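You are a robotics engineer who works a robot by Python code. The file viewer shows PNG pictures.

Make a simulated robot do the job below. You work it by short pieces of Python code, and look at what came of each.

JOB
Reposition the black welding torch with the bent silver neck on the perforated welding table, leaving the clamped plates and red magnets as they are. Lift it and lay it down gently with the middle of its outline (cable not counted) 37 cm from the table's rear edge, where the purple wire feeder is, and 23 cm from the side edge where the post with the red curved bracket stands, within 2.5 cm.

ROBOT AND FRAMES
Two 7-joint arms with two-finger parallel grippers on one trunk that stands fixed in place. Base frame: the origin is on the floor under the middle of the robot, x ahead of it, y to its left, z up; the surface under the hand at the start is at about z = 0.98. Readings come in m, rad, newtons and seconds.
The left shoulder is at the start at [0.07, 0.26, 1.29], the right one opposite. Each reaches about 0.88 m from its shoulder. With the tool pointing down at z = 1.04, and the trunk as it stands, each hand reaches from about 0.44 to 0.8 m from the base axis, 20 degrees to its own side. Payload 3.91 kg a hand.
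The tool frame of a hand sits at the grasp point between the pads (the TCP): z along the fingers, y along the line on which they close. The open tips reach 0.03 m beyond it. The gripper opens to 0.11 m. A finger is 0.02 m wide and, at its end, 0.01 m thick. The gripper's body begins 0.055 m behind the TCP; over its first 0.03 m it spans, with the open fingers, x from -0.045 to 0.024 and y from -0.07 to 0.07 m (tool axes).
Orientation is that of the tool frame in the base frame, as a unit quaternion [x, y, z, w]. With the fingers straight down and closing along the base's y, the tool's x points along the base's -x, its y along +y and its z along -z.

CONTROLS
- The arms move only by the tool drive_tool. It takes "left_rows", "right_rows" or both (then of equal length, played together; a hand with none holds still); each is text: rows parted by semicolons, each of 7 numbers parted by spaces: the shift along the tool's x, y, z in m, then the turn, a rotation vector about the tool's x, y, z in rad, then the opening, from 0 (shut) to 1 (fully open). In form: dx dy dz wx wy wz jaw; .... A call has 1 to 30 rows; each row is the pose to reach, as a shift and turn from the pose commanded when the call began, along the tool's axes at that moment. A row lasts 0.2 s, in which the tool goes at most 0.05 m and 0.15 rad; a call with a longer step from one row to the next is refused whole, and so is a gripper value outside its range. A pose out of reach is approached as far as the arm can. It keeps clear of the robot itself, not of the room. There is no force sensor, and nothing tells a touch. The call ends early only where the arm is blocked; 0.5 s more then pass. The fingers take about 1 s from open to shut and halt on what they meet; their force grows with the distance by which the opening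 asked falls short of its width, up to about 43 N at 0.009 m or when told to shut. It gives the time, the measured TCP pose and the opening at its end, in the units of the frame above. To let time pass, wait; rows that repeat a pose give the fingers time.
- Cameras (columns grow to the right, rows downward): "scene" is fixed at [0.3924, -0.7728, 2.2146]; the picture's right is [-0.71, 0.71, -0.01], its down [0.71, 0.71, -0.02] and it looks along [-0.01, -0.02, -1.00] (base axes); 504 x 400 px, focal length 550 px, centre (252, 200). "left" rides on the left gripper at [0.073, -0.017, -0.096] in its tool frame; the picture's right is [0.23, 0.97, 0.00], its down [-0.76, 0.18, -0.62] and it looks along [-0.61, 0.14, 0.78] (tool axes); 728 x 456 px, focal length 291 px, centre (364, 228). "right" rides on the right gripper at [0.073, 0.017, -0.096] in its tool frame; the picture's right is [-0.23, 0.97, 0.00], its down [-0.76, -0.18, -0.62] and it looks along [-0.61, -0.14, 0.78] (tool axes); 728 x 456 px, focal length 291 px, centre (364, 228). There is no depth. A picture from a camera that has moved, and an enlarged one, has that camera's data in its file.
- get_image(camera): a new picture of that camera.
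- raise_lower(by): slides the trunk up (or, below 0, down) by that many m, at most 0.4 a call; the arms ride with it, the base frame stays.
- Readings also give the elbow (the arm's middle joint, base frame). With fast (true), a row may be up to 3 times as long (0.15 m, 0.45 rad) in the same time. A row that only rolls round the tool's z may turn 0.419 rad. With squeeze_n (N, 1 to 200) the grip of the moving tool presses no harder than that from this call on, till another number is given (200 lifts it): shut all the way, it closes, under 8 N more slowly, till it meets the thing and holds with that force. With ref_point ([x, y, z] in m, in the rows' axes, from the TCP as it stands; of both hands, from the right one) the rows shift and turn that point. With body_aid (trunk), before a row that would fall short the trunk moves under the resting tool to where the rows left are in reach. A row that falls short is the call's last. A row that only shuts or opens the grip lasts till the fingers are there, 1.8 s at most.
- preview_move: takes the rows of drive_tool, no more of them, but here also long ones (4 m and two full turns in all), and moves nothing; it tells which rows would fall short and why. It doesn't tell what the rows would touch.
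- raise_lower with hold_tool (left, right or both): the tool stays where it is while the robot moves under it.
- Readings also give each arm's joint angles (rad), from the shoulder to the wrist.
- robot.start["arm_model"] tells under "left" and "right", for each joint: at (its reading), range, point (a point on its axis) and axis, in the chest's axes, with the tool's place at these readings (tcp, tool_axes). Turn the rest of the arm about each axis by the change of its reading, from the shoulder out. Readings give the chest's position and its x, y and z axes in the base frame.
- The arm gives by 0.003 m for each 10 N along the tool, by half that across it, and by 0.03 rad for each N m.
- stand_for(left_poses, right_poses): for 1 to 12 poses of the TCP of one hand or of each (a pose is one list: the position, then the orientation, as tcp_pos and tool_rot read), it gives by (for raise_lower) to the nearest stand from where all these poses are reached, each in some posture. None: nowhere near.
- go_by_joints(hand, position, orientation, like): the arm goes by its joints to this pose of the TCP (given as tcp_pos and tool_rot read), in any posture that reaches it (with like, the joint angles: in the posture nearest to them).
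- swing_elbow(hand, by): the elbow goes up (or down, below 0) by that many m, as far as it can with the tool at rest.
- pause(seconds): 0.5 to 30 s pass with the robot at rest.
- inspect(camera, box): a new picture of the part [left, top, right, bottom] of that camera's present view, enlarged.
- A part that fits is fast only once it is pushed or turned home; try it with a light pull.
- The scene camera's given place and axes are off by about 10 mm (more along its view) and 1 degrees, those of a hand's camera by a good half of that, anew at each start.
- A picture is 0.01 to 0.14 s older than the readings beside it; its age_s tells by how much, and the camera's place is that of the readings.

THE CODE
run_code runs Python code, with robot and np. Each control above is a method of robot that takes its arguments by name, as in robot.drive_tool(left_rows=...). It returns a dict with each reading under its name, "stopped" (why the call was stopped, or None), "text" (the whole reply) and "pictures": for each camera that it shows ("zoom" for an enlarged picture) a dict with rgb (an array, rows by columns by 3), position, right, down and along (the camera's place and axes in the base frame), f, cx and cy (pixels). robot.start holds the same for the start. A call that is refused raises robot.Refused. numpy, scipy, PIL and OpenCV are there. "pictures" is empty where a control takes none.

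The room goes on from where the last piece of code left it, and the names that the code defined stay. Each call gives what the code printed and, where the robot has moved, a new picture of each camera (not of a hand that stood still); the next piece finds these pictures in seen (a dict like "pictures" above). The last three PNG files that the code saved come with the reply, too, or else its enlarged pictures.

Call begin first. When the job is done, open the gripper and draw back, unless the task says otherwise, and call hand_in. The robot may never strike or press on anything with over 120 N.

Request:
begin()

```text
The code runs in /workdir/runs/start0.
time: 0.0
left_tcp_pos: [0.3849, -0.0421, 1.3213]
left_tool_rot: [-0.001, 1.0, 0.0, 0.0]
left_width: 0.1099
left_joint angles: [2.475, -0.065, -1.707, 1.663, -1.243, 0.876, -2.896]
left_elbow: [0.3072, 0.2055, 1.5807]
right_tcp_pos: [0.3704, -0.5129, 1.248]
right_tool_rot: [0.0, 1.0, 0.0, 0.0]
right_width: 0.1098
right_joint angles: [-0.089, 2.302, 0.11, 1.986, -1.22, 0.651, 2.182]
right_elbow: [0.123, -0.5382, 1.5407]
trunk travel left (down, up): [-0.8, 0.14]
chest position: [0.0008, -0.0005, 1.2928]
chest axes: [[1.0, 0.0, -0.0001], [0.0, 1.0, 0.0003], [0.0001, -0.0003, 1.0]]
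at 0 s; pictures: scene, right, left
```

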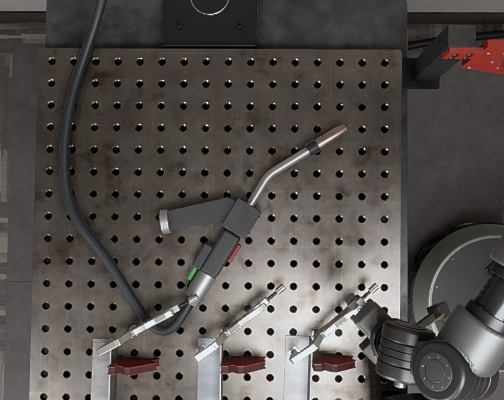

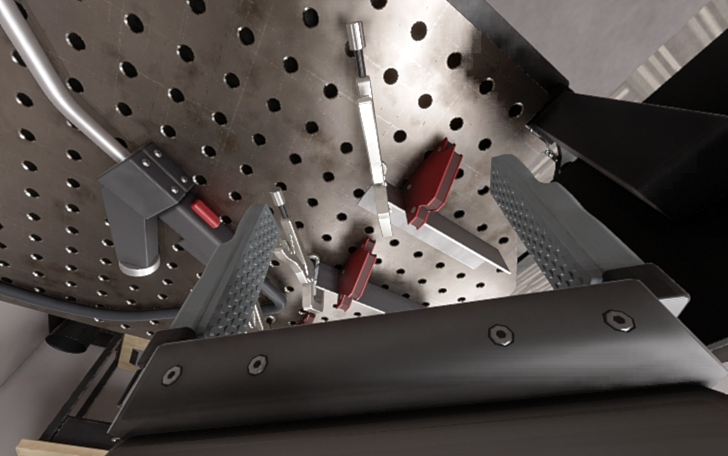

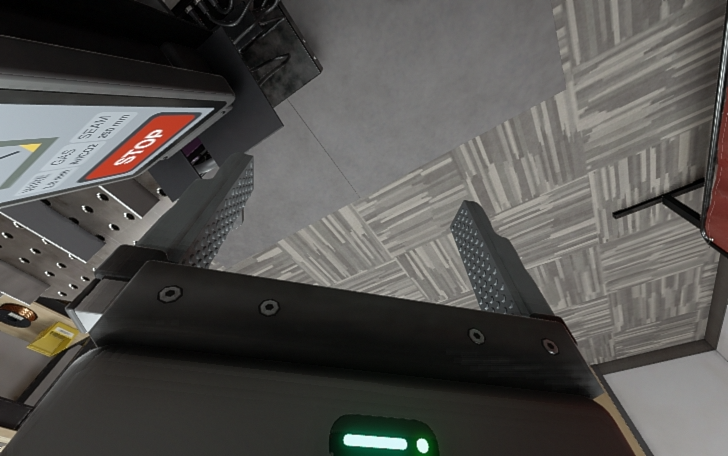

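```python
from PIL import Image
import cv2
print(robot.start.keys())
for k,v in robot.start['pictures'].items():
    print(k,{a:(b if a!='rgb' else b.shape) for a,b in v.items()})
print(robot.start['arm_model'])
s=robot.start['pictures']['scene']['rgb']
Image.fromarray(s).resize((1512,1200),Image.LANCZOS).save('s.png')
```

```text
dict_keys(['stopped', 'text', 'time', 'left_tcp_pos', 'left_tool_rot', 'left_width', 'left_joint angles', 'left_elbow', 'right_tcp_pos', 'right_tool_rot', 'right_width', 'right_joint angles', 'right_elbow', 'trunk travel left (down, up)', 'chest position', 'chest axes', 'pictures', 'arm_model'])
scene {'position': array([ 0.3924, -0.7728,  2.2146]), 'right': array([-0.7071,  0.7071, -0.0096]), 'down': array([ 0.7071,  0.7067, -0.0247]), 'along': array([-0.0107, -0.0242, -0.9996]), 'f': 549.5, 'cx': 252.0, 'cy': 200.0, 'age_s': 0.054, 'rgb': (400, 504, 3)}
right {'position': array([ 0.299 , -0.4957,  1.3436]), 'right': array([ 2.290e-01,  9.734e-01, -4.000e-04]), 'down': array([ 0.7611, -0.1788,  0.6234]), 'along': array([ 0.6068, -0.1431, -0.7819]), 'f': 290.9, 'cx': 364.0, 'cy': 228.0, 'age_s': 0.027, 'rgb': (456, 728, 3)}
left {'position': array([ 0.3121, -0.0589,  1.4176]), 'right': array([-2.282e-01,  9.736e-01,  9.000e-04]), 'down': array([0.7616, 0.178 , 0.6231]), 'along': array([ 0.6065,  0.1429, -0.7821]), 'f': 290.9, 'cx': 364.0, 'cy': 228.0, 'age_s': 0.026, 'rgb': (456, 728, 3)}
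{'left': {'at': [2.47488, -0.06475, -1.70606, 1.66347, -1.24337, 0.87668, -2.89515], 'range': [[-1.15192, 2.96706], [-0.40143, 2.56563], [-2.56563, 2.56563], [0.03491, 2.51327], [-1.46608, 1.46608], [-2.00713, 2.00713], [-3.00197, 3.00197]], 'point': [[0.0698, 0.1881, -0.003], [0.0698, 0.2605, -0.003], [0.1399, 0.2531, 0.086], [0.3054, 0.2054, 0.2896], [0.3267, -0.0265, 0.2657], [0.3845, -0.0411, 0.2161], [0.3845, -0.0411, 0.1611]], 'axis': [[0.0, -1.0, 0.0003], [-0.7859, 0.0002, 0.6184], [-0.6171, 0.0646, -0.7843], [0.7841, 0.1345, -0.6059], [-0.6206, 0.1558, -0.7685], [0.2437, 0.9698, -0.0001], [0.0002, 0.0001, 1.0]], 'slides': [False, False, False, False, False, False, False], 'tcp': [0.3845, -0.0411, 0.0261], 'tool_axes': [[-1.0, -0.0002, 0.0002], [-0.0002, 1.0, -0.0001], [-0.0002, -0.0001, -1.0]]}, 'right': {'at': [-0.08884, 2.30226, 0.11065, 1.98549, -1.21911, 0.65136, 2.18166], 'range': [[-1.15192, 2.96706], [-0.40143, 2.56563], [-2.56563, 2.56563], [0.03491, 2.51327], [-1.46608, 1.46608], [-2.00713, 2.00713], [-3.00197, 3.00197]], 'point': [[0.0698, -0.1875, -0.0029], [0.0698, -0.2598, -0.0029], [0.0766, -0.3443, 0.0727], [0.1232, -0.5391, 0.2488], [0.3436, -0.4741, 0.204], [0.3706, -0.5126, 0.1424], [0.3706, -0.5126, 0.0874]], 'axis': [[0.0, -1.0, 0.0003], [-0.9961, 0.0, 0.0886], [0.0592, -0.7441, 0.6655], [-0.0444, 0.664, 0.7464], [0.4559, -0.6513, 0.6066], [0.8192, 0.5735, 0.0], [0.0002, -0.0003, -1.0]], 'slides': [False, False, False, False, False, False, False], 'tcp': [0.3706, -0.5126, -0.0476], 'tool_axes': [[-1.0, 0.0001, -0.0002], [0.0001, 1.0, -0.0003], [0.0002, -0.0003, -1.0]]}}
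at 0 s; pictures: s.png
```

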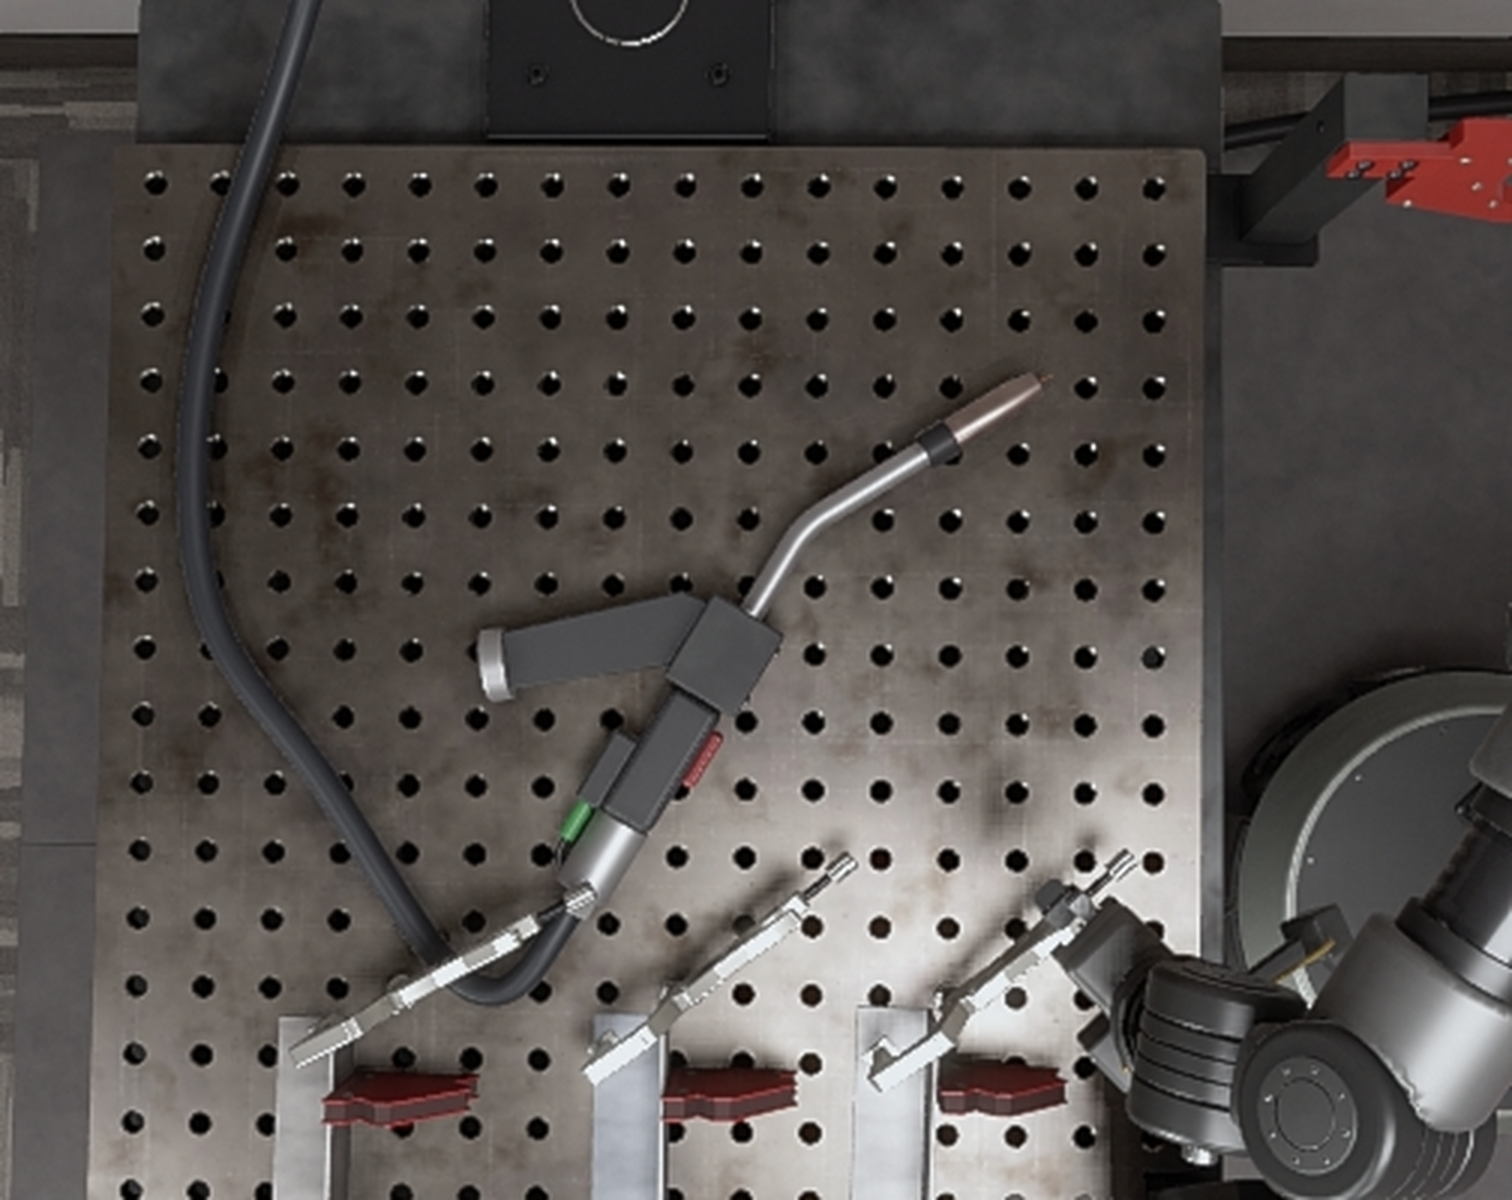

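```python
r=robot.inspect(camera='scene',box=[140,110,370,340]); Image.fromarray(r['pictures']['zoom']['rgb']).save('a.png'); print({a:(b if a!='rgb' else b.shape) for a,b in r['pictures']['zoom'].items()})
r=robot.inspect(camera='left',box=[100,60,340,260]); Image.fromarray(r['pictures']['zoom']['rgb']).save('b.png')
r=robot.inspect(camera='right',box=[0,100,330,400]); Image.fromarray(r['pictures']['zoom']['rgb']).save('c.png')
```

```text
{'position': array([ 0.3924, -0.7728,  2.2146]), 'right': array([-0.7071,  0.7071, -0.0096]), 'down': array([ 0.7071,  0.7067, -0.0247]), 'along': array([-0.0107, -0.0242, -0.9996]), 'f': 955.6, 'cx': 246.8, 'cy': 156.5, 'age_s': 0.054, 'rgb': (400, 504, 3)}
at 0 s; pictures: a.png, b.png, c.png
```

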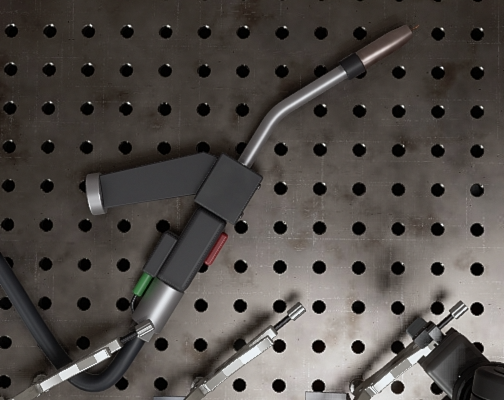

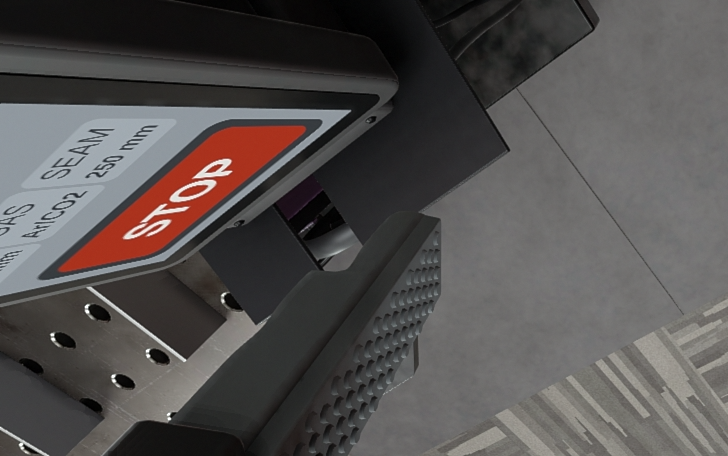

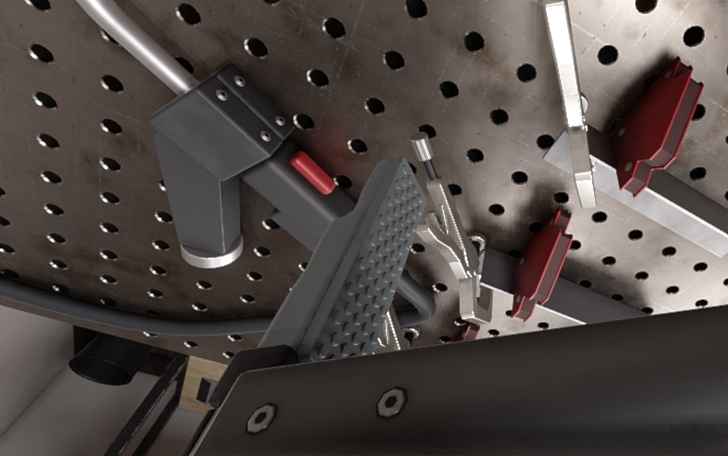

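```python
from scipy.spatial.transform import Rotation as R, Slerp
last=dict(robot.start)
def pose(h='right'):
    return np.array(last[h+'_tcp_pos']), R.from_quat(last[h+'_tool_rot'])
def down(yaw_deg, tilt_deg=0):
    # yaw about base z from start orientation; tilt about tool y
    return R.from_euler('z',yaw_deg,degrees=True)*R.from_quat([0,1,0,0])*R.from_euler('y',tilt_deg,degrees=True)
def mkrows(p1,r1,jaw,h='right',step=0.04,astep=0.12,p0=None,r0=None):
    if p0 is None: p0,r0=pose(h)
    d=r0.inv().apply(np.array(p1)-p0); w=(r0.inv()*r1).as_rotvec()
    n=int(max(1,np.ceil(np.linalg.norm(d)/step),np.ceil(np.linalg.norm(w)/astep)))
    return [list(d*i/n)+list(w*i/n)+[jaw] for i in range(1,n+1)]
def txt(rows): return '; '.join(' '.join('%.5f'%x for x in r) for r in rows)
def upd(r):
    for k,v in r.items(): last[k]=v
    return r
def show(h='right'):
    p,r=pose(h); print('t',last['time'],h,p.round(4),'quat',r.as_quat().round(4),'w',last[h+'_width'],'stopped',last['stopped'],'q',last[h+'_joint angles'],'elbow',last[h+'_elbow'])
def move(p1,r1,jaw,h='right',step=0.04,astep=0.12,**kw):
    for it in range(5):
        rows=mkrows(p1,r1,jaw,h,step,astep)
        r=upd(robot.drive_tool(**{h+'_rows':txt(rows[:30])},**kw))
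        if len(rows)<=30 or r['stopped']: break
    show(h); return r
def prev(p1,r1,jaw=1,h='right'):
    rows=mkrows(p1,r1,jaw,h)
    r=robot.preview_move(**{h+'_rows':txt(rows[:30])}); print(r['text'])
def ray(c,u,v):
    d=np.array(c['along'])+np.array(c['right'])*(u-c['cx'])/c['f']+np.array(c['down'])*(v-c['cy'])/c['f']; return d
def onz(c,u,v,z):
    d=ray(c,u,v); p=np.array(c['position']); return p+d*(z-p[2])/d[2]
def proj(c,P):
    d=np.array(P)-np.array(c['position']); z=d@np.array(c['along'])
    return np.array([c['cx']+c['f']*(d@np.array(c['right']))/z, c['cy']+c['f']*(d@np.array(c['down']))/z]).T
S0=robot.start['pictures']['scene']
for n,(u,v,z) in dict(corner=(401,50,.98),rearL=(38,48,.98),side=(399,320,.98),block=(241,218,1.02),tip=(350,126,1.0),butt=(192,300,1.0),flange=(162,221,1.0),post=(425,70,.98),red=(460,55,1.3)).items():
    print(n,onz(S0,u,v,z).round(3))
prev([0.37,-0.62,1.40],down(-90,-25))
print(down(-90,-25).as_matrix().round(2))
```

```text
corner [-0.098 -0.804  0.98 ]
rearL [ 0.479 -1.391  0.98 ]
side [ 0.337 -0.382  0.98 ]
block [ 0.424 -0.791  1.02 ]
tip [ 0.11  -0.765  1.   ]
butt [ 0.629 -0.74   1.   ]
flange [ 0.553 -0.91   1.   ]
post [-0.104 -0.734  0.98 ]
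red [-0.034 -0.721  1.3  ]
right hand would fall short: row 11, 12, 13, 14 (row 11: joint 5, 7 at its end (1 is at the shoulder); short by 0.004 m and 0.052 rad; another posture of the arm reaches the last pose; with body_aid the robot looks for a place from which the rows are in reach)
[[-0.    1.    0.  ]
 [ 0.91  0.   -0.42]
 [-0.42  0.   -0.91]]
at 0 s; pictures: scene
```

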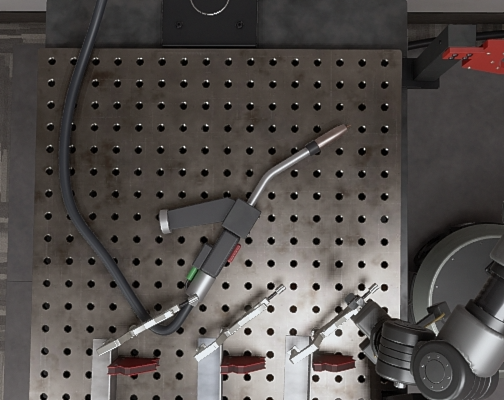

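```python
AM=robot.start['arm_model']
def fk(q,h='right',chest=None):
    m=AM[h]; T=np.eye(4); pts=[]
    for i in range(7):
        a=np.array(m['axis'][i]); a=a/np.linalg.norm(a); p=np.array(m['point'][i])
        pts.append((T@np.r_[p,1])[:3])
        Rm=R.from_rotvec(a*(q[i]-m['at'][i])).as_matrix()
        Ti=np.eye(4); Ti[:3,:3]=Rm; Ti[:3,3]=p-Rm@p
        T=T@Ti
    c=np.array(last['chest position']) if chest is None else chest
    tcp=(T@np.r_[m['tcp'],1])[:3]+c
    Rt=T[:3,:3]@np.array(m['tool_axes']).T
    return tcp,R.from_matrix(Rt),np.array(pts)+c
print(fk(last['right_joint angles']))
for yaw,tilt in [(-45,-20),(-60,-20),(-45,-35),(-30,-30),(-70,0)]:
    print(yaw,tilt); prev([0.37,-0.66,1.36],down(yaw,tilt))
print('grasp'); prev([0.42,-0.79,1.2],down(14,0)); prev([0.42,-0.79,1.02],down(14,0)); prev([0.35,-0.72,1.02],down(14,0))
```

```text
(array([ 0.37101796, -0.51331224,  1.24486658]), Rotation.from_matrix(array([[-9.99998777e-01,  1.05353072e-03, -1.15601716e-03],
                            [ 1.05445898e-03,  9.99999122e-01, -8.02663659e-04],
                            [ 1.15517051e-03, -8.03881650e-04, -9.99999010e-01]])), array([[ 0.0706    , -0.188     ,  1.2899    ],
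       [ 0.0706    , -0.2603    ,  1.2899    ],
       [ 0.07741014, -0.34481973,  1.36547703],
       [ 0.12403471, -0.53967979,  1.54150407],
       [ 0.34439547, -0.4746874 ,  1.49650046],
       [ 0.37127555, -0.51321677,  1.43486638],
       [ 0.37120098, -0.51324441,  1.37986644]]))
-45 -20
every row is in reach
-60 -20
every row is in reach
-45 -35
every row is in reach
-30 -30
every row is in reach
-70 0
every row is in reach
grasp
every row is in reach
every row is in reach
every row is in reach
at 0 s; pictures: scene
```

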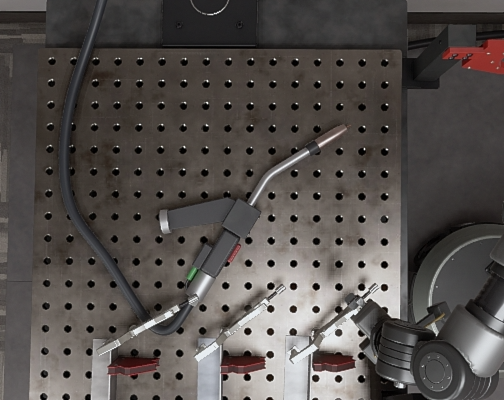

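```python
prev([0.37,-0.66,1.36],down(-60,-30))
r=move([0.37,-0.66,1.36],down(-60,-30),1)
```

```text
every row is in reach
t 2.5 right [ 0.3695 -0.6607  1.3618] quat [ 0.486  0.835 -0.128  0.224] w 0.1098 stopped None q [0.133, 2.37, -0.051, 1.754, -1.316, 0.304, 2.862] elbow [0.0649, -0.5238, 1.5616]
at 3 s; pictures: scene, right
```

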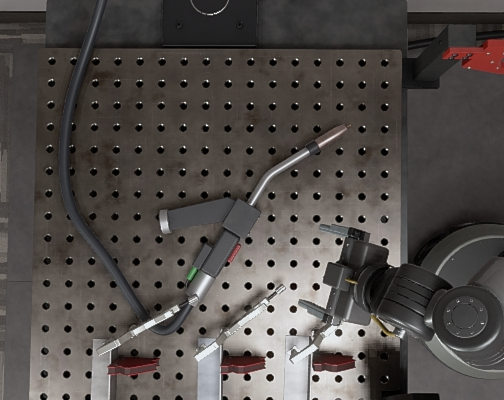

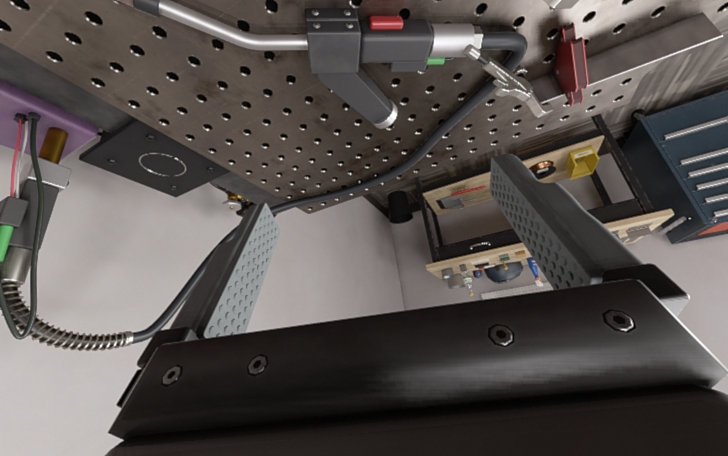

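```python
V1=seen['right']; S1=seen['scene']
def zoom(cam,box,name):
    r=robot.inspect(camera=cam,box=box); z=r['pictures']['zoom']; Image.fromarray(z['rgb']).save(name); return z
Z1a=zoom('right',[0,0,360,226],'a.png')
Z1b=zoom('right',[280,0,500,138],'b.png')
Z1c=zoom('right',[420,0,620,125],'c.png')
```

```text
at 3 s; pictures: a.png, b.png, c.png
```

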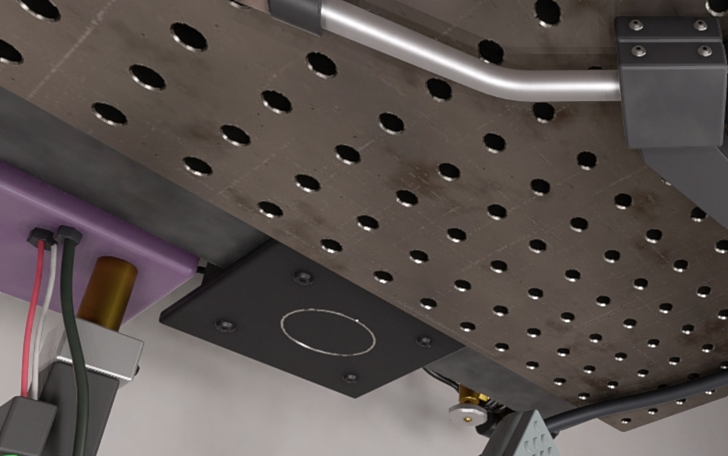

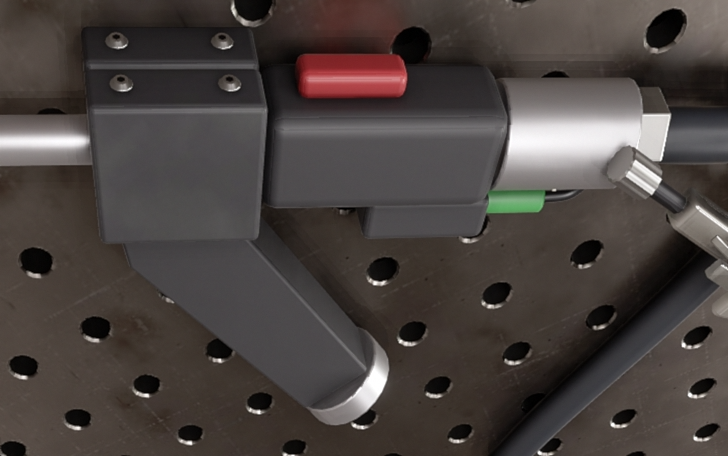

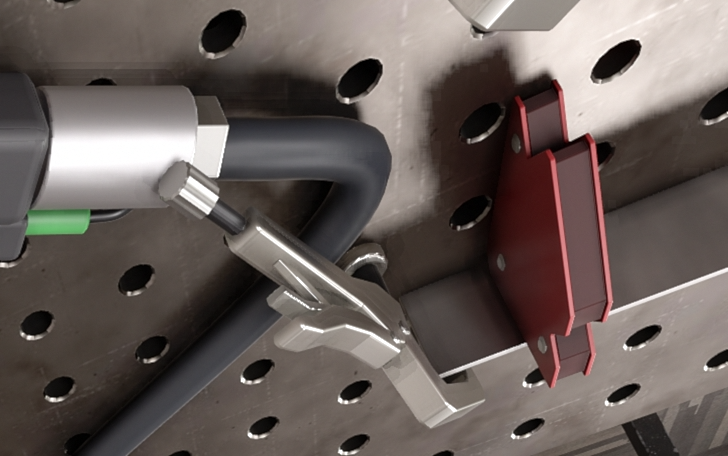

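```python
from scipy import ndimage as ndi
from scipy.optimize import least_squares
ZS={}
for n,b in dict(tip=[270,110,375,193],blk=[150,180,276,280],butt=[120,250,246,350],corner=[340,30,445,113],cl2=[190,270,316,370],cl3=[280,270,406,370]).items():
    ZS[n]=robot.inspect(camera='scene',box=b)['pictures']['zoom']
im=np.vstack([np.hstack([ZS[k]['rgb'] for k in ['tip','blk','butt']]),np.hstack([ZS[k]['rgb'] for k in ['corner','cl2','cl3']])])
Image.fromarray(im).save('a.png')
for k,z in ZS.items(): print(k,z['f'],z['cx'],z['cy'])
```

```text
tip 2637.6 -86.4 432.8
blk 2198.0 408.0 80.0
butt 2198.0 528.0 -200.0
corner 2637.6 -422.4 816.8
cl2 2198.0 248.0 -280.0
cl3 2198.0 -112.0 -280.0
at 3 s; pictures: a.png
```

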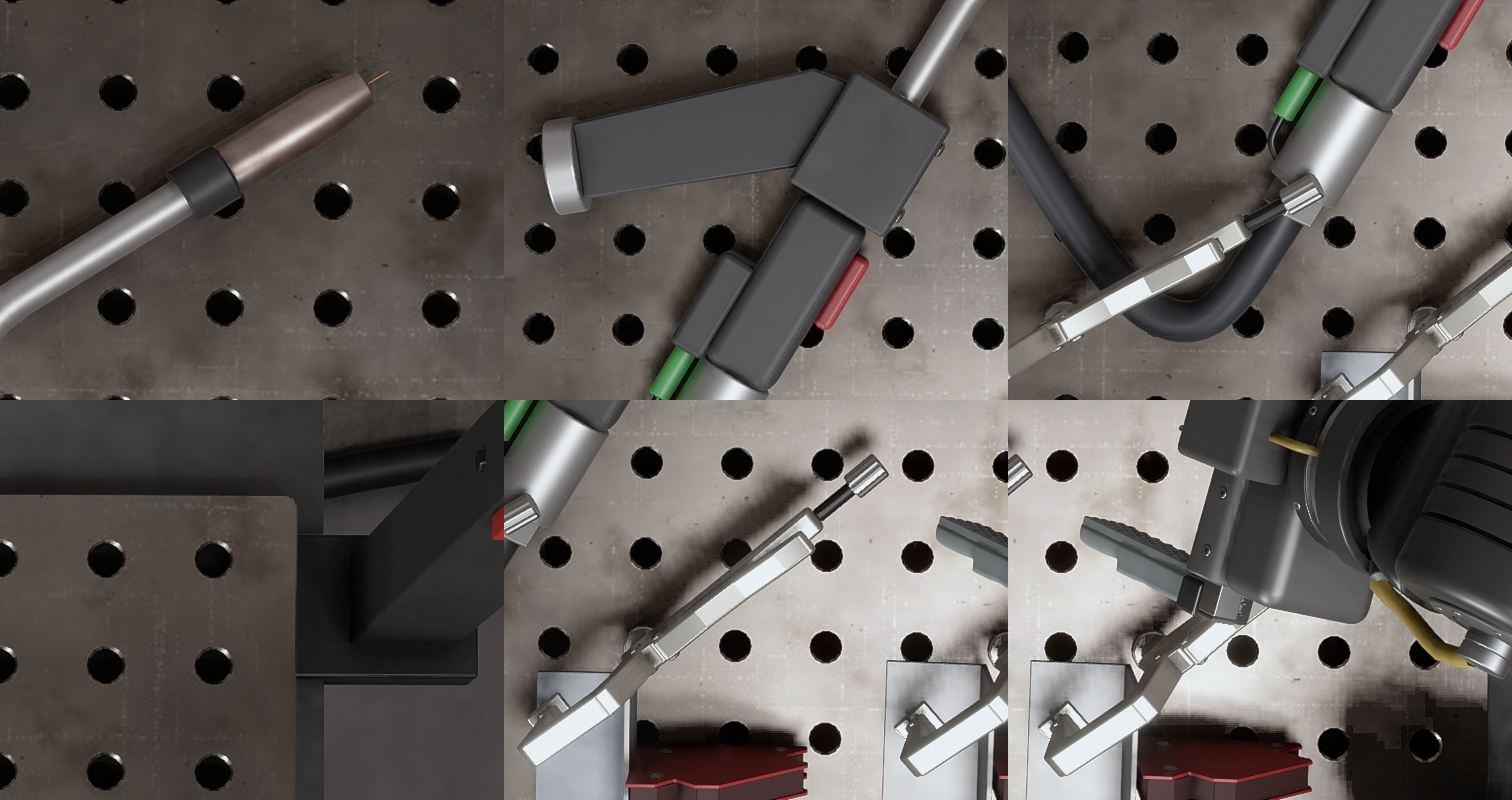

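```python
def tri(obs):
    A=np.zeros((3,3)); b=np.zeros(3)
    for c,u,v in obs:
        d=ray(c,u,v); d/=np.linalg.norm(d); M=np.eye(3)-np.outer(d,d); A+=M; b+=M@np.array(c['position'])
    P=np.linalg.solve(A,b)
    return P.round(4),[ (proj(c,P)-[u,v]).round(1) for c,u,v in obs]
V0=robot.start['pictures']['right']
print('screw1',tri([(ZS['butt'],1303-1008,195),(Z1c,190,190)]))
print('screw2',tri([(ZS['cl2'],866-504,476-400),(V0,278,198)]))
print('screw3',tri([(S0,1123/3,863/3),(V0,356,36)]))
print('blk corner neck/trig',tri([(ZS['blk'],948-504,127),(Z1b,92,110),(V0,100,178)]))
print('blk corner hand/trig',tri([(ZS['blk'],882-504,235),(Z1b,265,108)]))
print('blk corner neck/br',tri([(ZS['blk'],855-504,72),(Z1b,100,241)]))
print('blk corner hand/br',tri([(ZS['blk'],793-504,182),(Z1b,257,238)]))
```

```text
screw1 (array([ 0.6038, -0.7487,  1.0608]), [array([  1.1, -22.5]), array([ 33.5, -11.3])])
screw2 (array([ 0.4632, -0.6316,  1.0553]), [array([  2. , -16.2]), array([6.2, 4.3])])
screw3 (array([ 0.3251, -0.5034,  1.1008]), [array([ 1.1, -3.2]), array([6. , 8.9])])
blk corner neck/trig (array([ 0.3774, -0.7694,  1.0918]), [array([10.7, -8.8]), array([ 9. , 24.3]), array([9.3, 0.3])])
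blk corner hand/trig (array([ 0.4414, -0.7574,  1.0719]), [array([  5.4, -13. ]), array([20.7, -2.6])])
blk corner neck/br (array([ 0.3925, -0.8257,  1.0703]), [array([ 6.2, -9.4]), array([14.9,  0.1])])
blk corner hand/br (array([ 0.4547, -0.8095,  1.0702]), [array([  5.7, -12.9]), array([18.1, -1.9])])
at 3 s; pictures: none, as the robot has not moved
```

```python
views=[V0,V1]
for p,rr in [([0.45,-0.70,1.27],down(-30,15)),([0.44,-0.79,1.24],down(14,20))]:
    prev(p,rr)
r=move([0.45,-0.70,1.27],down(-30,15),1)
V2=robot.get_image(camera='right')['pictures']['right']; Image.fromarray(V2['rgb']).save('a.png')
r=move([0.44,-0.79,1.24],down(14,20),1)
V3=robot.get_image(camera='right')['pictures']['right']
```

```text
right hand would fall short: row 7, 8 (row 7: joint 2 at its end (1 is at the shoulder); short by 0.003 m and 0.035 rad; another posture of the arm reaches the last pose; with body_aid the robot looks for a place from which the rows are in reach)
every row is in reach
t 5.2 right [ 0.44   -0.6927  1.2794] quat [ 0.2959  0.9526  0.005  -0.07  ] w 0.1098 stopped None q [-0.763, 2.553, -0.401, 0.848, -1.134, 1.415, 1.937] elbow [0.3036, -0.48, 1.4927]
t 7.3 right [ 0.441  -0.7905  1.2397] quat [-0.12    0.9771 -0.018  -0.175 ] w 0.1098 stopped None q [-1.096, 2.424, -0.696, 0.419, -0.232, 1.674, 1.728] elbow [0.3217, -0.5234, 1.3944]
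at 7 s; pictures: scene, right, a.png
```

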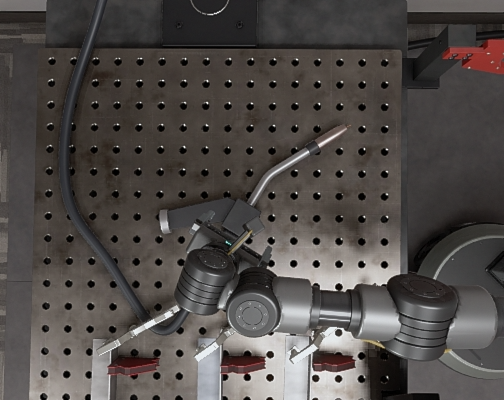

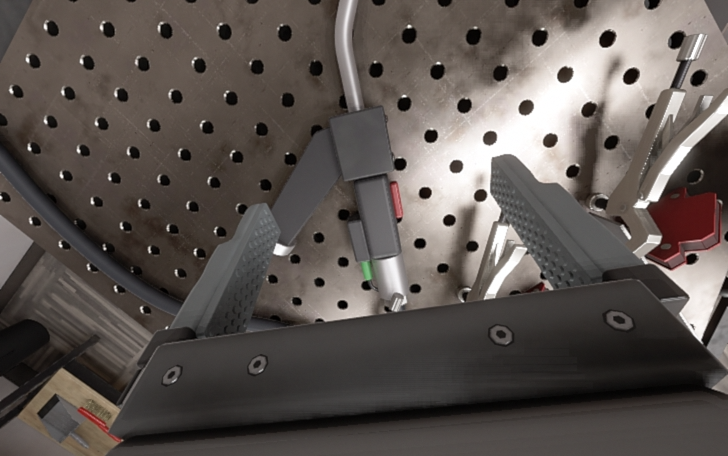

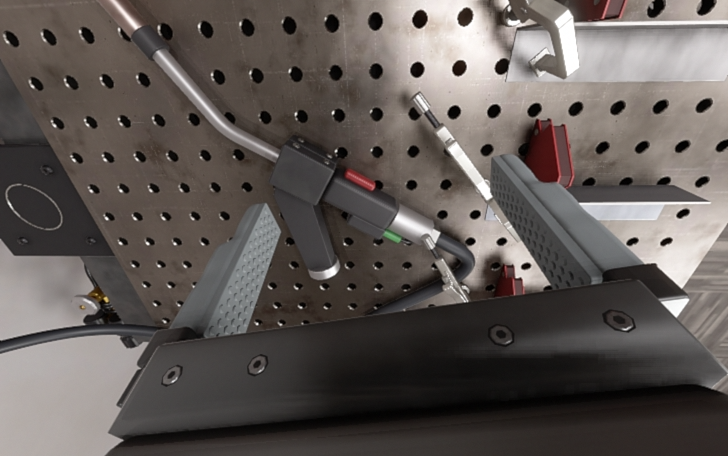

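```python
Z3=zoom('right',[270,90,470,215],'z3.png'); Z3b=zoom('right',[280,190,480,315],'z3b.png')
def holes(c,amin=8,amax=500):
    g=cv2.cvtColor(c['rgb'],cv2.COLOR_RGB2GRAY).astype(float)
    bg=ndi.median_filter(g,size=25)
    m=(g<0.45*bg)&(bg>35)
    lab,n=ndi.label(m); out=[]
    for i,sl in enumerate(ndi.find_objects(lab)):
        mm=lab[sl]==i+1; a=mm.sum()
        if a<amin or a>amax: continue
        if a/mm.size<0.55 or max(mm.shape)/min(mm.shape)>2.2: continue
        yy,xx=np.nonzero(mm); out.append((xx.mean()+sl[1].start+0.5,yy.mean()+sl[0].start+0.5))
    return np.array(out)
HS=holes(S0); print(len(HS))
# table frame: a = distance from corner hole along rear edge (to picture-left), b = from the rear toward front
P=np.array([onz(S0,u,v,0.98) for u,v in HS])
o=onz(S0,384.7,62.8,0.98); ea=onz(S0,51.7,61.3,0.98)-o; print(np.linalg.norm(ea)/15, np.degrees(np.arctan2(ea[1],ea[0])))
ea/=np.linalg.norm(ea); eb=np.array([-ea[1],ea[0],0]); print(o,ea,eb)
ij=np.c_[(P-o)@ea,(P-o)@eb]/0.05
idx=np.round(ij); ok=(np.abs(ij-idx).max(1)<0.3)&(idx.min(1)>=0)&(idx[:,0]<=15)
H,mask=cv2.findHomography(idx[ok],HS[ok],cv2.RANSAC,1.0); print(mask.sum(),ok.sum())
sc_idx=idx[ok][mask.ravel()>0]; sc_px=HS[ok][mask.ravel()>0]
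views=[V0,V1,V2,V3]
ims=[]
for V in views:
    im=V['rgb'].copy()
    for u,v in holes(V): cv2.circle(im,(int(u),int(v)),2,(0,255,0),-1)
    for i in range(16):
        for j in range(16):
            Pw=o+0.05*i*ea+0.05*j*eb
            if (Pw-V['position'])@V['along']>0.05:
                u,v=proj(V,Pw); cv2.circle(im,(int(u),int(v)),2,(255,0,255),-1)
    ims.append(im)
Image.fromarray(np.vstack([np.hstack(ims[:2]),np.hstack(ims[2:])])).save('a.png')
```

```text
219
0.05027566015978903 -45.41221190157979
[-0.05148388 -0.80986059  0.98      ] [ 0.70200128 -0.71217569  0.        ] [0.71217569 0.70200128 0.        ]
198 212
at 7 s; pictures: z3.png, z3b.png, a.png
```

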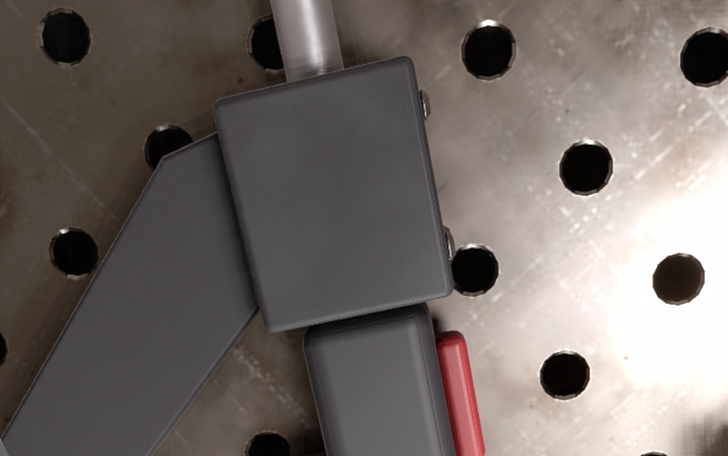

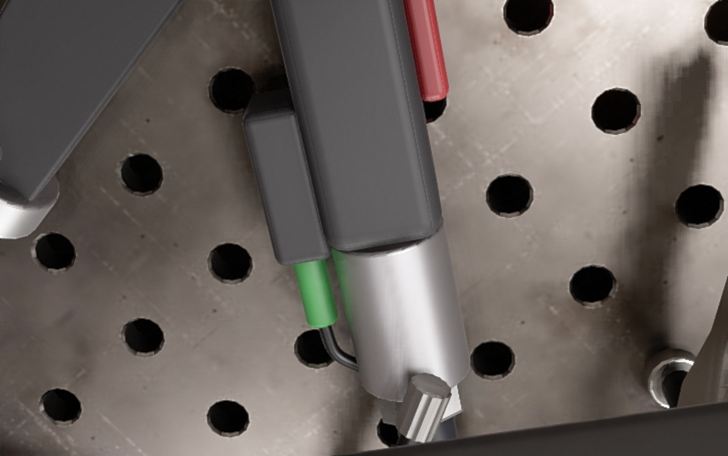

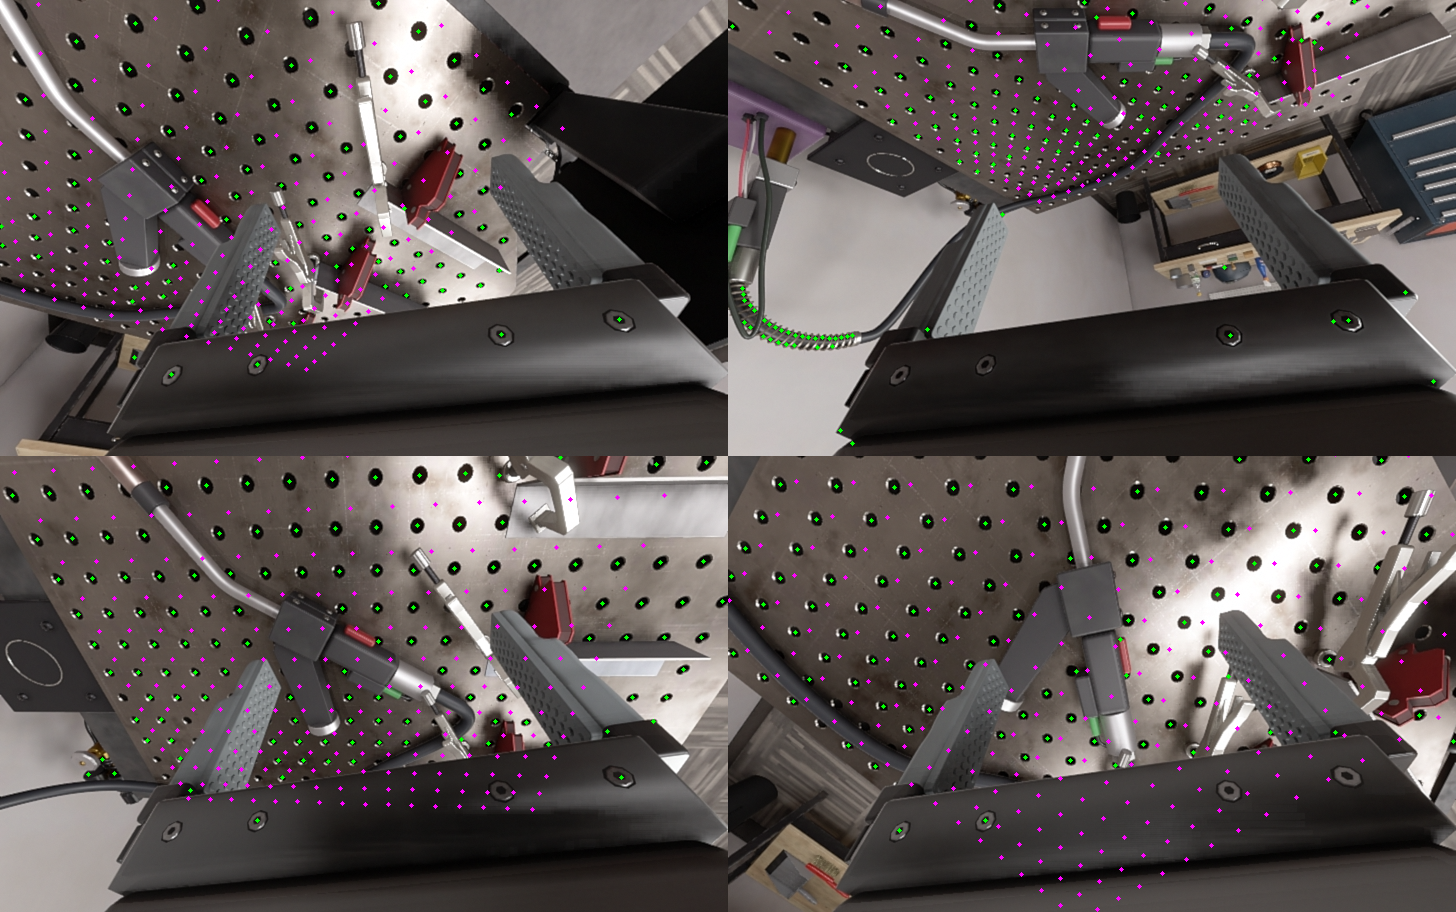

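```python
def z2full(Z,F,u,v): return np.array([(u-Z['cx'])/Z['f']*F['f']+F['cx'],(v-Z['cy'])/Z['f']*F['f']+F['cy']])
Hi=np.linalg.inv(H)
q=Hi@np.r_[z2full(ZS['blk'],S0,898-504,243),1]; q=q[:2]/q[2]; print('anchor idx',q)
ai=np.round(q)
Pa=onz(Z3,473,268,0.98); print(Pa, o+0.05*(ai[0]*ea+ai[1]*eb))
o1=Pa-0.05*(ai[0]*ea+ai[1]*eb)
def adj(c,x):
    # x: rotvec & translation in the camera's own axes
    M=np.c_[c['right'],c['down'],c['along']]; U,_,Vt=np.linalg.svd(M); M=U@Vt
    M2=M@R.from_rotvec(x[:3]).as_matrix(); d=dict(c)
    d['right'],d['down'],d['along']=M2[:,0],M2[:,1],M2[:,2]; d['position']=np.array(c['position'])+M@x[3:6]
    return d
def grid(t,ij):
    ea=np.array([np.cos(t[3]),np.sin(t[3]),0]); eb=np.array([-ea[1],ea[0],0])
    return t[:3]+t[4]*(ij[:,:1]*ea+ij[:,1:2]*eb)
x=np.r_[o1,np.radians(-45.4),0.05,np.zeros(12)]
HV=[holes(V) for V in views]
def assoc(x,thr):
    out=[]
    for V,h in zip(views,HV):
        c=adj(V,x[5:11]); t=x[:5]
        ea=np.array([np.cos(t[3]),np.sin(t[3]),0]); eb=np.array([-ea[1],ea[0],0])
        P=np.array([onz(c,u,v,t[2]) for u,v in h]); ij=np.c_[(P-t[:3])@ea,(P-t[:3])@eb]/t[4]; k=np.round(ij)
        ok=(np.abs(ij-k).max(1)<thr)&(k.min(1)>=0)&(k[:,0]<=15)&(h[:,1]<300)&(np.linalg.norm(P-c['position'],axis=1)<0.58)
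        out.append((k[ok],h[ok]))
    return out
def res(x,A):
    r=[(proj(adj(S0,x[11:17]),grid(x[:5],sc_idx))-sc_px).ravel()]
    for V,(k,h) in zip(views,A): r.append((proj(adj(V,x[5:11]),grid(x[:5],k))-h).ravel())
    r.append(x[5:8]/0.01); r.append(x[8:11]/0.005); r.append(x[11:14]/0.017); r.append(x[14:17]/0.012)
    return np.concatenate(r)
for thr in [0.3,0.3,0.2,0.12]:
    A=assoc(x,thr); s=least_squares(res,x,args=(A,),loss='soft_l1',f_scale=0.7,x_scale=0.01); x=s.x
    print([len(k) for k,h in A],np.sqrt(np.mean(s.fun**2)),np.median(np.abs(s.fun)))
print(x.round(4),np.degrees(x[3]))
X=x.copy()
for V,(k,h) in zip(views,A):
    e=proj(adj(V,x[5:11]),grid(x[:5],k))-h; print(e.mean(0).round(2),e.std(0).round(2))
```

```text
anchor idx [6.01106539 8.00020652]
[ 0.44407749 -0.76404931  0.98      ] [ 0.44398678 -0.74271278  0.98      ]
[62, 12, 85, 86] 0.9677692512800758 0.15651643979169805
[62, 13, 86, 87] 0.9246848708820679 0.1578709525390849
[62, 14, 85, 87] 0.8179132116698368 0.15687687867432132
[62, 14, 83, 84] 0.5822286689336615 0.15653850264450853
[-0.0564 -0.8406  0.9793 -0.7816  0.0499  0.0068  0.0102 -0.005  -0.0075
 -0.004  -0.003   0.0176 -0.0099 -0.0135  0.0013 -0.0033  0.0128] -44.782518276107254
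[ 0.06 -0.16] [0.79 1.03]
[-0.1 -0.1] [0.3  0.61]
[0.08 0.05] [0.45 0.32]
[-0.03 -0.13] [0.99 0.84]
at 7 s; pictures: none, as the robot has not moved
```

```python
cs=lambda c: adj(c,X[11:17]); cr=lambda c: adj(c,X[5:11])
B=cs(ZS['blk']); z1b=cr(Z1b); z1c=cr(Z1c); z3=cr(Z3); z3b=cr(Z3b); v0,v1,v2,v3=[cr(v) for v in views]; s0=cs(S0)
pr=lambda n,o: print(n,*tri(o))
pr('screw1',[(cs(ZS['butt']),1303-1008,195),(z1c,190,190),(z3b,424,405)])
pr('screw1 end',[(cs(ZS['butt']),1318-1008,186),(z1c,173,180),(z3b,430,386)])
pr('screw2',[(cs(ZS['cl2']),866-504,476-400),(v0,278,198),(v2,421,103)])
pr('screw3',[(s0,1123/3,863/3),(v0,356,36),(v3,691,47)])
pr('blk neck/trig',[(B,948-504,127),(z1b,92,110),(z3,411,57)])
pr('blk hand/trig',[(B,882-504,235),(z1b,265,108),(z3,452,294)])
pr('blk neck/br',[(B,855-504,72),(z1b,100,241),(z3,214,101)])
pr('blk hand/br',[(B,793-504,182),(z1b,257,238),(z3,268,332)])
pr('bracket knee',[(B,813-504,69),(z1b,130,268),(z3,163,157)])
pr('bracket@blk hand side',[(B,797-504,166),(z1b,247,241),(z3,256,310)])
pr('trig neck end',[(B,862-504,259),(z1b,298,77),(z3,452,335)])
pr('trig butt end',[(B,823-504,328),(z1b,406,77),(z3b,436,99)])
pr('green end',[(cs(ZS['butt']),1283-1008,118),(z1b,542,202),(z3b,322,326)])
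pr('handle top end',[(B,735-504,375),(z1b,497,162),(z3b,380,245)])
pr('black ring',[(cs(ZS['tip']),204,185),(v2,148,42)])
zt=X[2]
C=cs(ZS['corner'])
EA=np.array([np.cos(X[3]),np.sin(X[3]),0]); EB=np.array([-EA[1],EA[0],0]); O=X[:3]
ab=lambda P: np.array([(np.array(P)-O)@EA,(np.array(P)-O)@EB])
print('rear',ab(onz(C,100,495-400,zt)),ab(onz(C,250,496-400,zt)),ab(onz(s0,150,48.4,zt)))
print('side',ab(onz(C,297,560-400,zt)),ab(onz(C,295,780-400,zt)))
print('hole',ab(onz(C,213,559-400,zt)))
# finger tips check
p,rr=pose()
for s in (-1,1):
    for sx in (-1,1): print(s,sx,proj(v3,p+rr.apply([0.008*sx,0.055*s,0.03])).round(1),proj(V3,p+rr.apply([0.008*sx,0.055*s,0.03])).round(1))
```

```text
screw1 [ 0.6047 -0.7619  1.0324] [array([-0.3, -0.2]), array([-0.9, -0.4]), array([0.6, 1.1])]
screw1 end [ 0.5958 -0.7601  1.0325] [array([-1. , -0.5]), array([0.6, 0.5]), array([ 1.6, -1.3])]
screw2 [ 0.4585 -0.6483  1.0346] [array([0.4, 1.2]), array([-0.5, -0.5]), array([0.2, 0.4])]
screw3 [ 0.3151 -0.5135  1.0332] [array([-0.2,  0.1]), array([-0.7, -1.5]), array([0.3, 0.9])]
blk neck/trig [ 0.3741 -0.7938  1.0323] [array([0.6, 1. ]), array([-1.8,  0.2]), array([-1.5,  1.9])]
blk hand/trig [ 0.4395 -0.7773  1.0305] [array([0.2, 1. ]), array([-0.1,  0.2]), array([-1.2, -0.9])]
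blk neck/br [ 0.3879 -0.8502  1.0307] [array([ 1.4, -1.8]), array([1.6, 0.1]), array([0. , 1.8])]
blk hand/br [ 0.4537 -0.8319  1.0322] [array([-1.4, -1. ]), array([0.2, 0.5]), array([ 3.4, -0.7])]
bracket knee [ 0.404  -0.8674  1.0229] [array([ 0.3, -0.1]), array([-0.3, -0. ]), array([-0.1,  1. ])]
bracket@blk hand side [ 0.4478 -0.8358  1.0313] [array([-2.5,  2. ]), array([-5.1,  0.9]), array([3.6, 1.4])]
trig neck end [ 0.4563 -0.7756  1.0073] [array([ 1.5, -0.3]), array([ 1. , -0.2]), array([-1.9,  0.9])]
trig butt end [ 0.4988 -0.7644  1.008 ] [array([-1.3,  0.4]), array([-0.7,  0.5]), array([ 1.8, -1.3])]
green end [ 0.5883 -0.7994  1.0087] [array([-1. , -0.6]), array([0.5, 0.5]), array([ 1.8, -1.1])]
handle top end [ 0.5487 -0.7799  1.0209] [array([-1.8, -0.7]), array([-0. ,  0.5]), array([ 3.2, -1.3])]
black ring [ 0.1973 -0.8148  1.0138] [array([ 1.7, -0.1]), array([0.4, 0.8])]
rear [ 0.05239544 -0.03127388] [-0.0174278  -0.03107604] [ 0.52753068 -0.03220658]
side [-0.03922844 -0.00092639] [-0.03814671  0.10253821]
hole [-0.00021389 -0.00122611]
-1 -1 [280.9 226.5] [268.8 217.6]
-1 1 [269.  202.9] [255.6 193.1]
1 -1 [485.2 189.6] [476.  177.8]
1 1 [486.5 160.9] [476.3 147.6]
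at 7 s; pictures: none, as the robot has not moved
```

```python
T=cs(ZS['tip']); U=cs(ZS['butt'])
za=1.005
def pts(c,L,off=(0,0)): return [onz(c,u-off[0],v-off[1],z) for u,v,z in L]
out=[]
out+=pts(T,[(356,72,za),(373,103,za),(330,140,za),(240,197,za),(197,220,za),(190,215,za),(20,320,za)])
out+=[onz(s0,820/3,535/3,za)]
out+=pts(B,[(921,108,za),(949,127,1.03),(882,236,1.03),(864,228,1.02),(860,253,za),(869,262,za),(826,331,za),(815,326,za),(770,392,za)],(504,0))
out+=pts(U,[(1392,113,za),(1334,205,za),(1324,203,za),(1311,226,za),(1262,196,za),(1273,170,za),(1268,135,za),(1273,110,za)],(1008,0))
out+=pts(B,[(673,342,za),(722,252,za),(755,262,za),(803,197,1.02),(792,183,1.03),(797,166,1.023),(590,196,1.023),(590,210,za),(556,215,za),(542,122,za),(573,116,za),(576,122,1.023),(813,69,1.023),(846,80,1.023),(855,71,1.03),(894,93,za)],(504,0))
out+=[onz(s0,795/3,520/3,za)]
out+=pts(T,[(0,300,za),(168,180,za),(168,172,za),(212,147,za),(300,92,za)])
OUT=np.array(out)[:,:2]
wire=onz(T,389,71,za)[:2]
blk=np.mean([[0.3741,-0.7938],[0.4395,-0.7773],[0.3879,-0.8502],[0.4537,-0.8319]],0)
th0=np.arctan2(*(np.array([0.4395+0.4537-0.3741-0.3879,-0.7773-0.8319+0.7938+0.8502])[::-1])); print('axis',np.degrees(th0),blk)
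rot=lambda t: np.array([[np.cos(t),-np.sin(t)],[np.sin(t),np.cos(t)]])
def cen(P):
    x,y=P.T; c=x*np.roll(y,-1)-np.roll(x,-1)*y; A=c.sum()/2
    return np.array([((x+np.roll(x,-1))*c).sum(),((y+np.roll(y,-1))*c).sum()])/(6*A)
from scipy.spatial import ConvexHull
def bbc(P,t):
    Q=P@rot(t); return rot(t)@((Q.min(0)+Q.max(0))/2)
def edges(p): return np.array([(p-O[:2])@EB[:2]+0.0305,(p-O[:2])@EA[:2]+0.0385])  # from rear, from side
def mids(P,th):
    mr=cv2.minAreaRect((P*1000).astype(np.float32))
    return dict(obb=bbc(P,th),table=bbc(P,X[3]),base=bbc(P,0),minrect=np.array(mr[0])/1000,hull=cen(P[ConvexHull(P).vertices]),area=cen(P))
for k,v in mids(OUT,th0).items(): print(k,v.round(4),edges(v).round(4),((v-blk)@rot(th0)).round(4))
print('tip',edges(OUT[1]),edges(wire))
print(((OUT-blk)@rot(th0)).round(3))
TG=O[:2]+EB[:2]*(0.37-0.0305)+EA[:2]*(0.23-0.0385); print('target',TG)
im=cv2.resize(S0['rgb'],None,fx=3,fy=3,interpolation=cv2.INTER_CUBIC)
def draw(im,c,P,z,col,k=3): cv2.polylines(im,[np.round(proj(c,np.c_[P,np.full(len(P),z)])*k).astype(np.int32)],True,col,1)
draw(im,s0,OUT,1.01,(0,255,0))
for d,col in [(0,(255,255,0)),(-10,(0,255,255))]:
    P=(OUT-blk)@rot(np.radians(d)).T+blk; m=mids(P,th0+np.radians(d)); P=P+TG-(m['obb']+m['table'])/2
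    draw(im,s0,P,1.01,col); print(d,{k:(edges(v)*100).round(1).tolist() for k,v in mids(P,th0+np.radians(d)).items()},'tip',edges(P[1]))
Image.fromarray(im).save('a.png')
```

```text
axis 14.855283878869907 [ 0.4138 -0.8133]
obb [ 0.3853 -0.8536] [0.3324 0.3611] [-0.0379 -0.0316]
table [ 0.391  -0.8016] [0.3733 0.3285] [-0.0191  0.0172]
base [ 0.3685 -0.8487] [0.324  0.3457] [-0.0529 -0.0226]
minrect [ 0.3751 -0.8655] [0.3167 0.3623] [-0.0508 -0.0405]
hull [ 0.4173 -0.8301] [0.3716 0.3673] [-0.0009 -0.0171]
area [ 0.4388 -0.8259] [0.3897 0.3797] [ 0.0209 -0.0186]
tip [0.1882576  0.12373417] [0.17354555 0.11651023]
[[-0.291  0.087]
 [-0.282  0.1  ]
 [-0.258  0.092]
 [-0.214  0.07 ]
 [-0.195  0.059]
 [-0.196  0.055]
 [-0.115  0.013]
 [-0.11   0.014]
 [-0.035  0.01 ]
 [-0.034  0.029]
 [ 0.034  0.028]
 [ 0.036  0.017]
 [ 0.049  0.022]
 [ 0.051  0.029]
 [ 0.095  0.028]
 [ 0.096  0.022]
 [ 0.139  0.019]
 [ 0.14   0.018]
 [ 0.199  0.017]
 [ 0.2    0.012]
 [ 0.215  0.012]
 [ 0.215 -0.019]
 [ 0.2   -0.021]
 [ 0.185 -0.033]
 [ 0.172 -0.038]
 [ 0.143 -0.04 ]
 [ 0.087 -0.042]
 [ 0.083 -0.024]
 [ 0.038 -0.019]
 [ 0.035 -0.028]
 [ 0.026 -0.03 ]
 [ 0.097 -0.118]
 [ 0.105 -0.116]
 [ 0.117 -0.131]
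 [ 0.078 -0.164]
 [ 0.066 -0.151]
 [ 0.067 -0.145]
 [-0.023 -0.05 ]
 [-0.027 -0.032]
 [-0.034 -0.029]
 [-0.035 -0.007]
 [-0.111 -0.007]
 [-0.118  0.001]
 [-0.204  0.038]
 [-0.207  0.036]
 [-0.227  0.048]
 [-0.27   0.069]]
target [ 0.31870443 -0.73448918]
0 {'obb': [35.0, 24.6], 'table': [39.0, 21.4], 'base': [34.1, 23.1], 'minrect': [33.4, 24.7], 'hull': [38.9, 25.3], 'area': [40.7, 26.5]} tip [0.20542156 0.00891241]
-10 {'obb': [34.4, 25.1], 'table': [39.6, 20.9], 'base': [33.6, 25.1], 'minrect': [32.8, 24.9], 'hull': [38.1, 26.4], 'area': [39.7, 27.9]} tip [ 0.24307344 -0.0080225 ]
at 7 s; pictures: a.png
```

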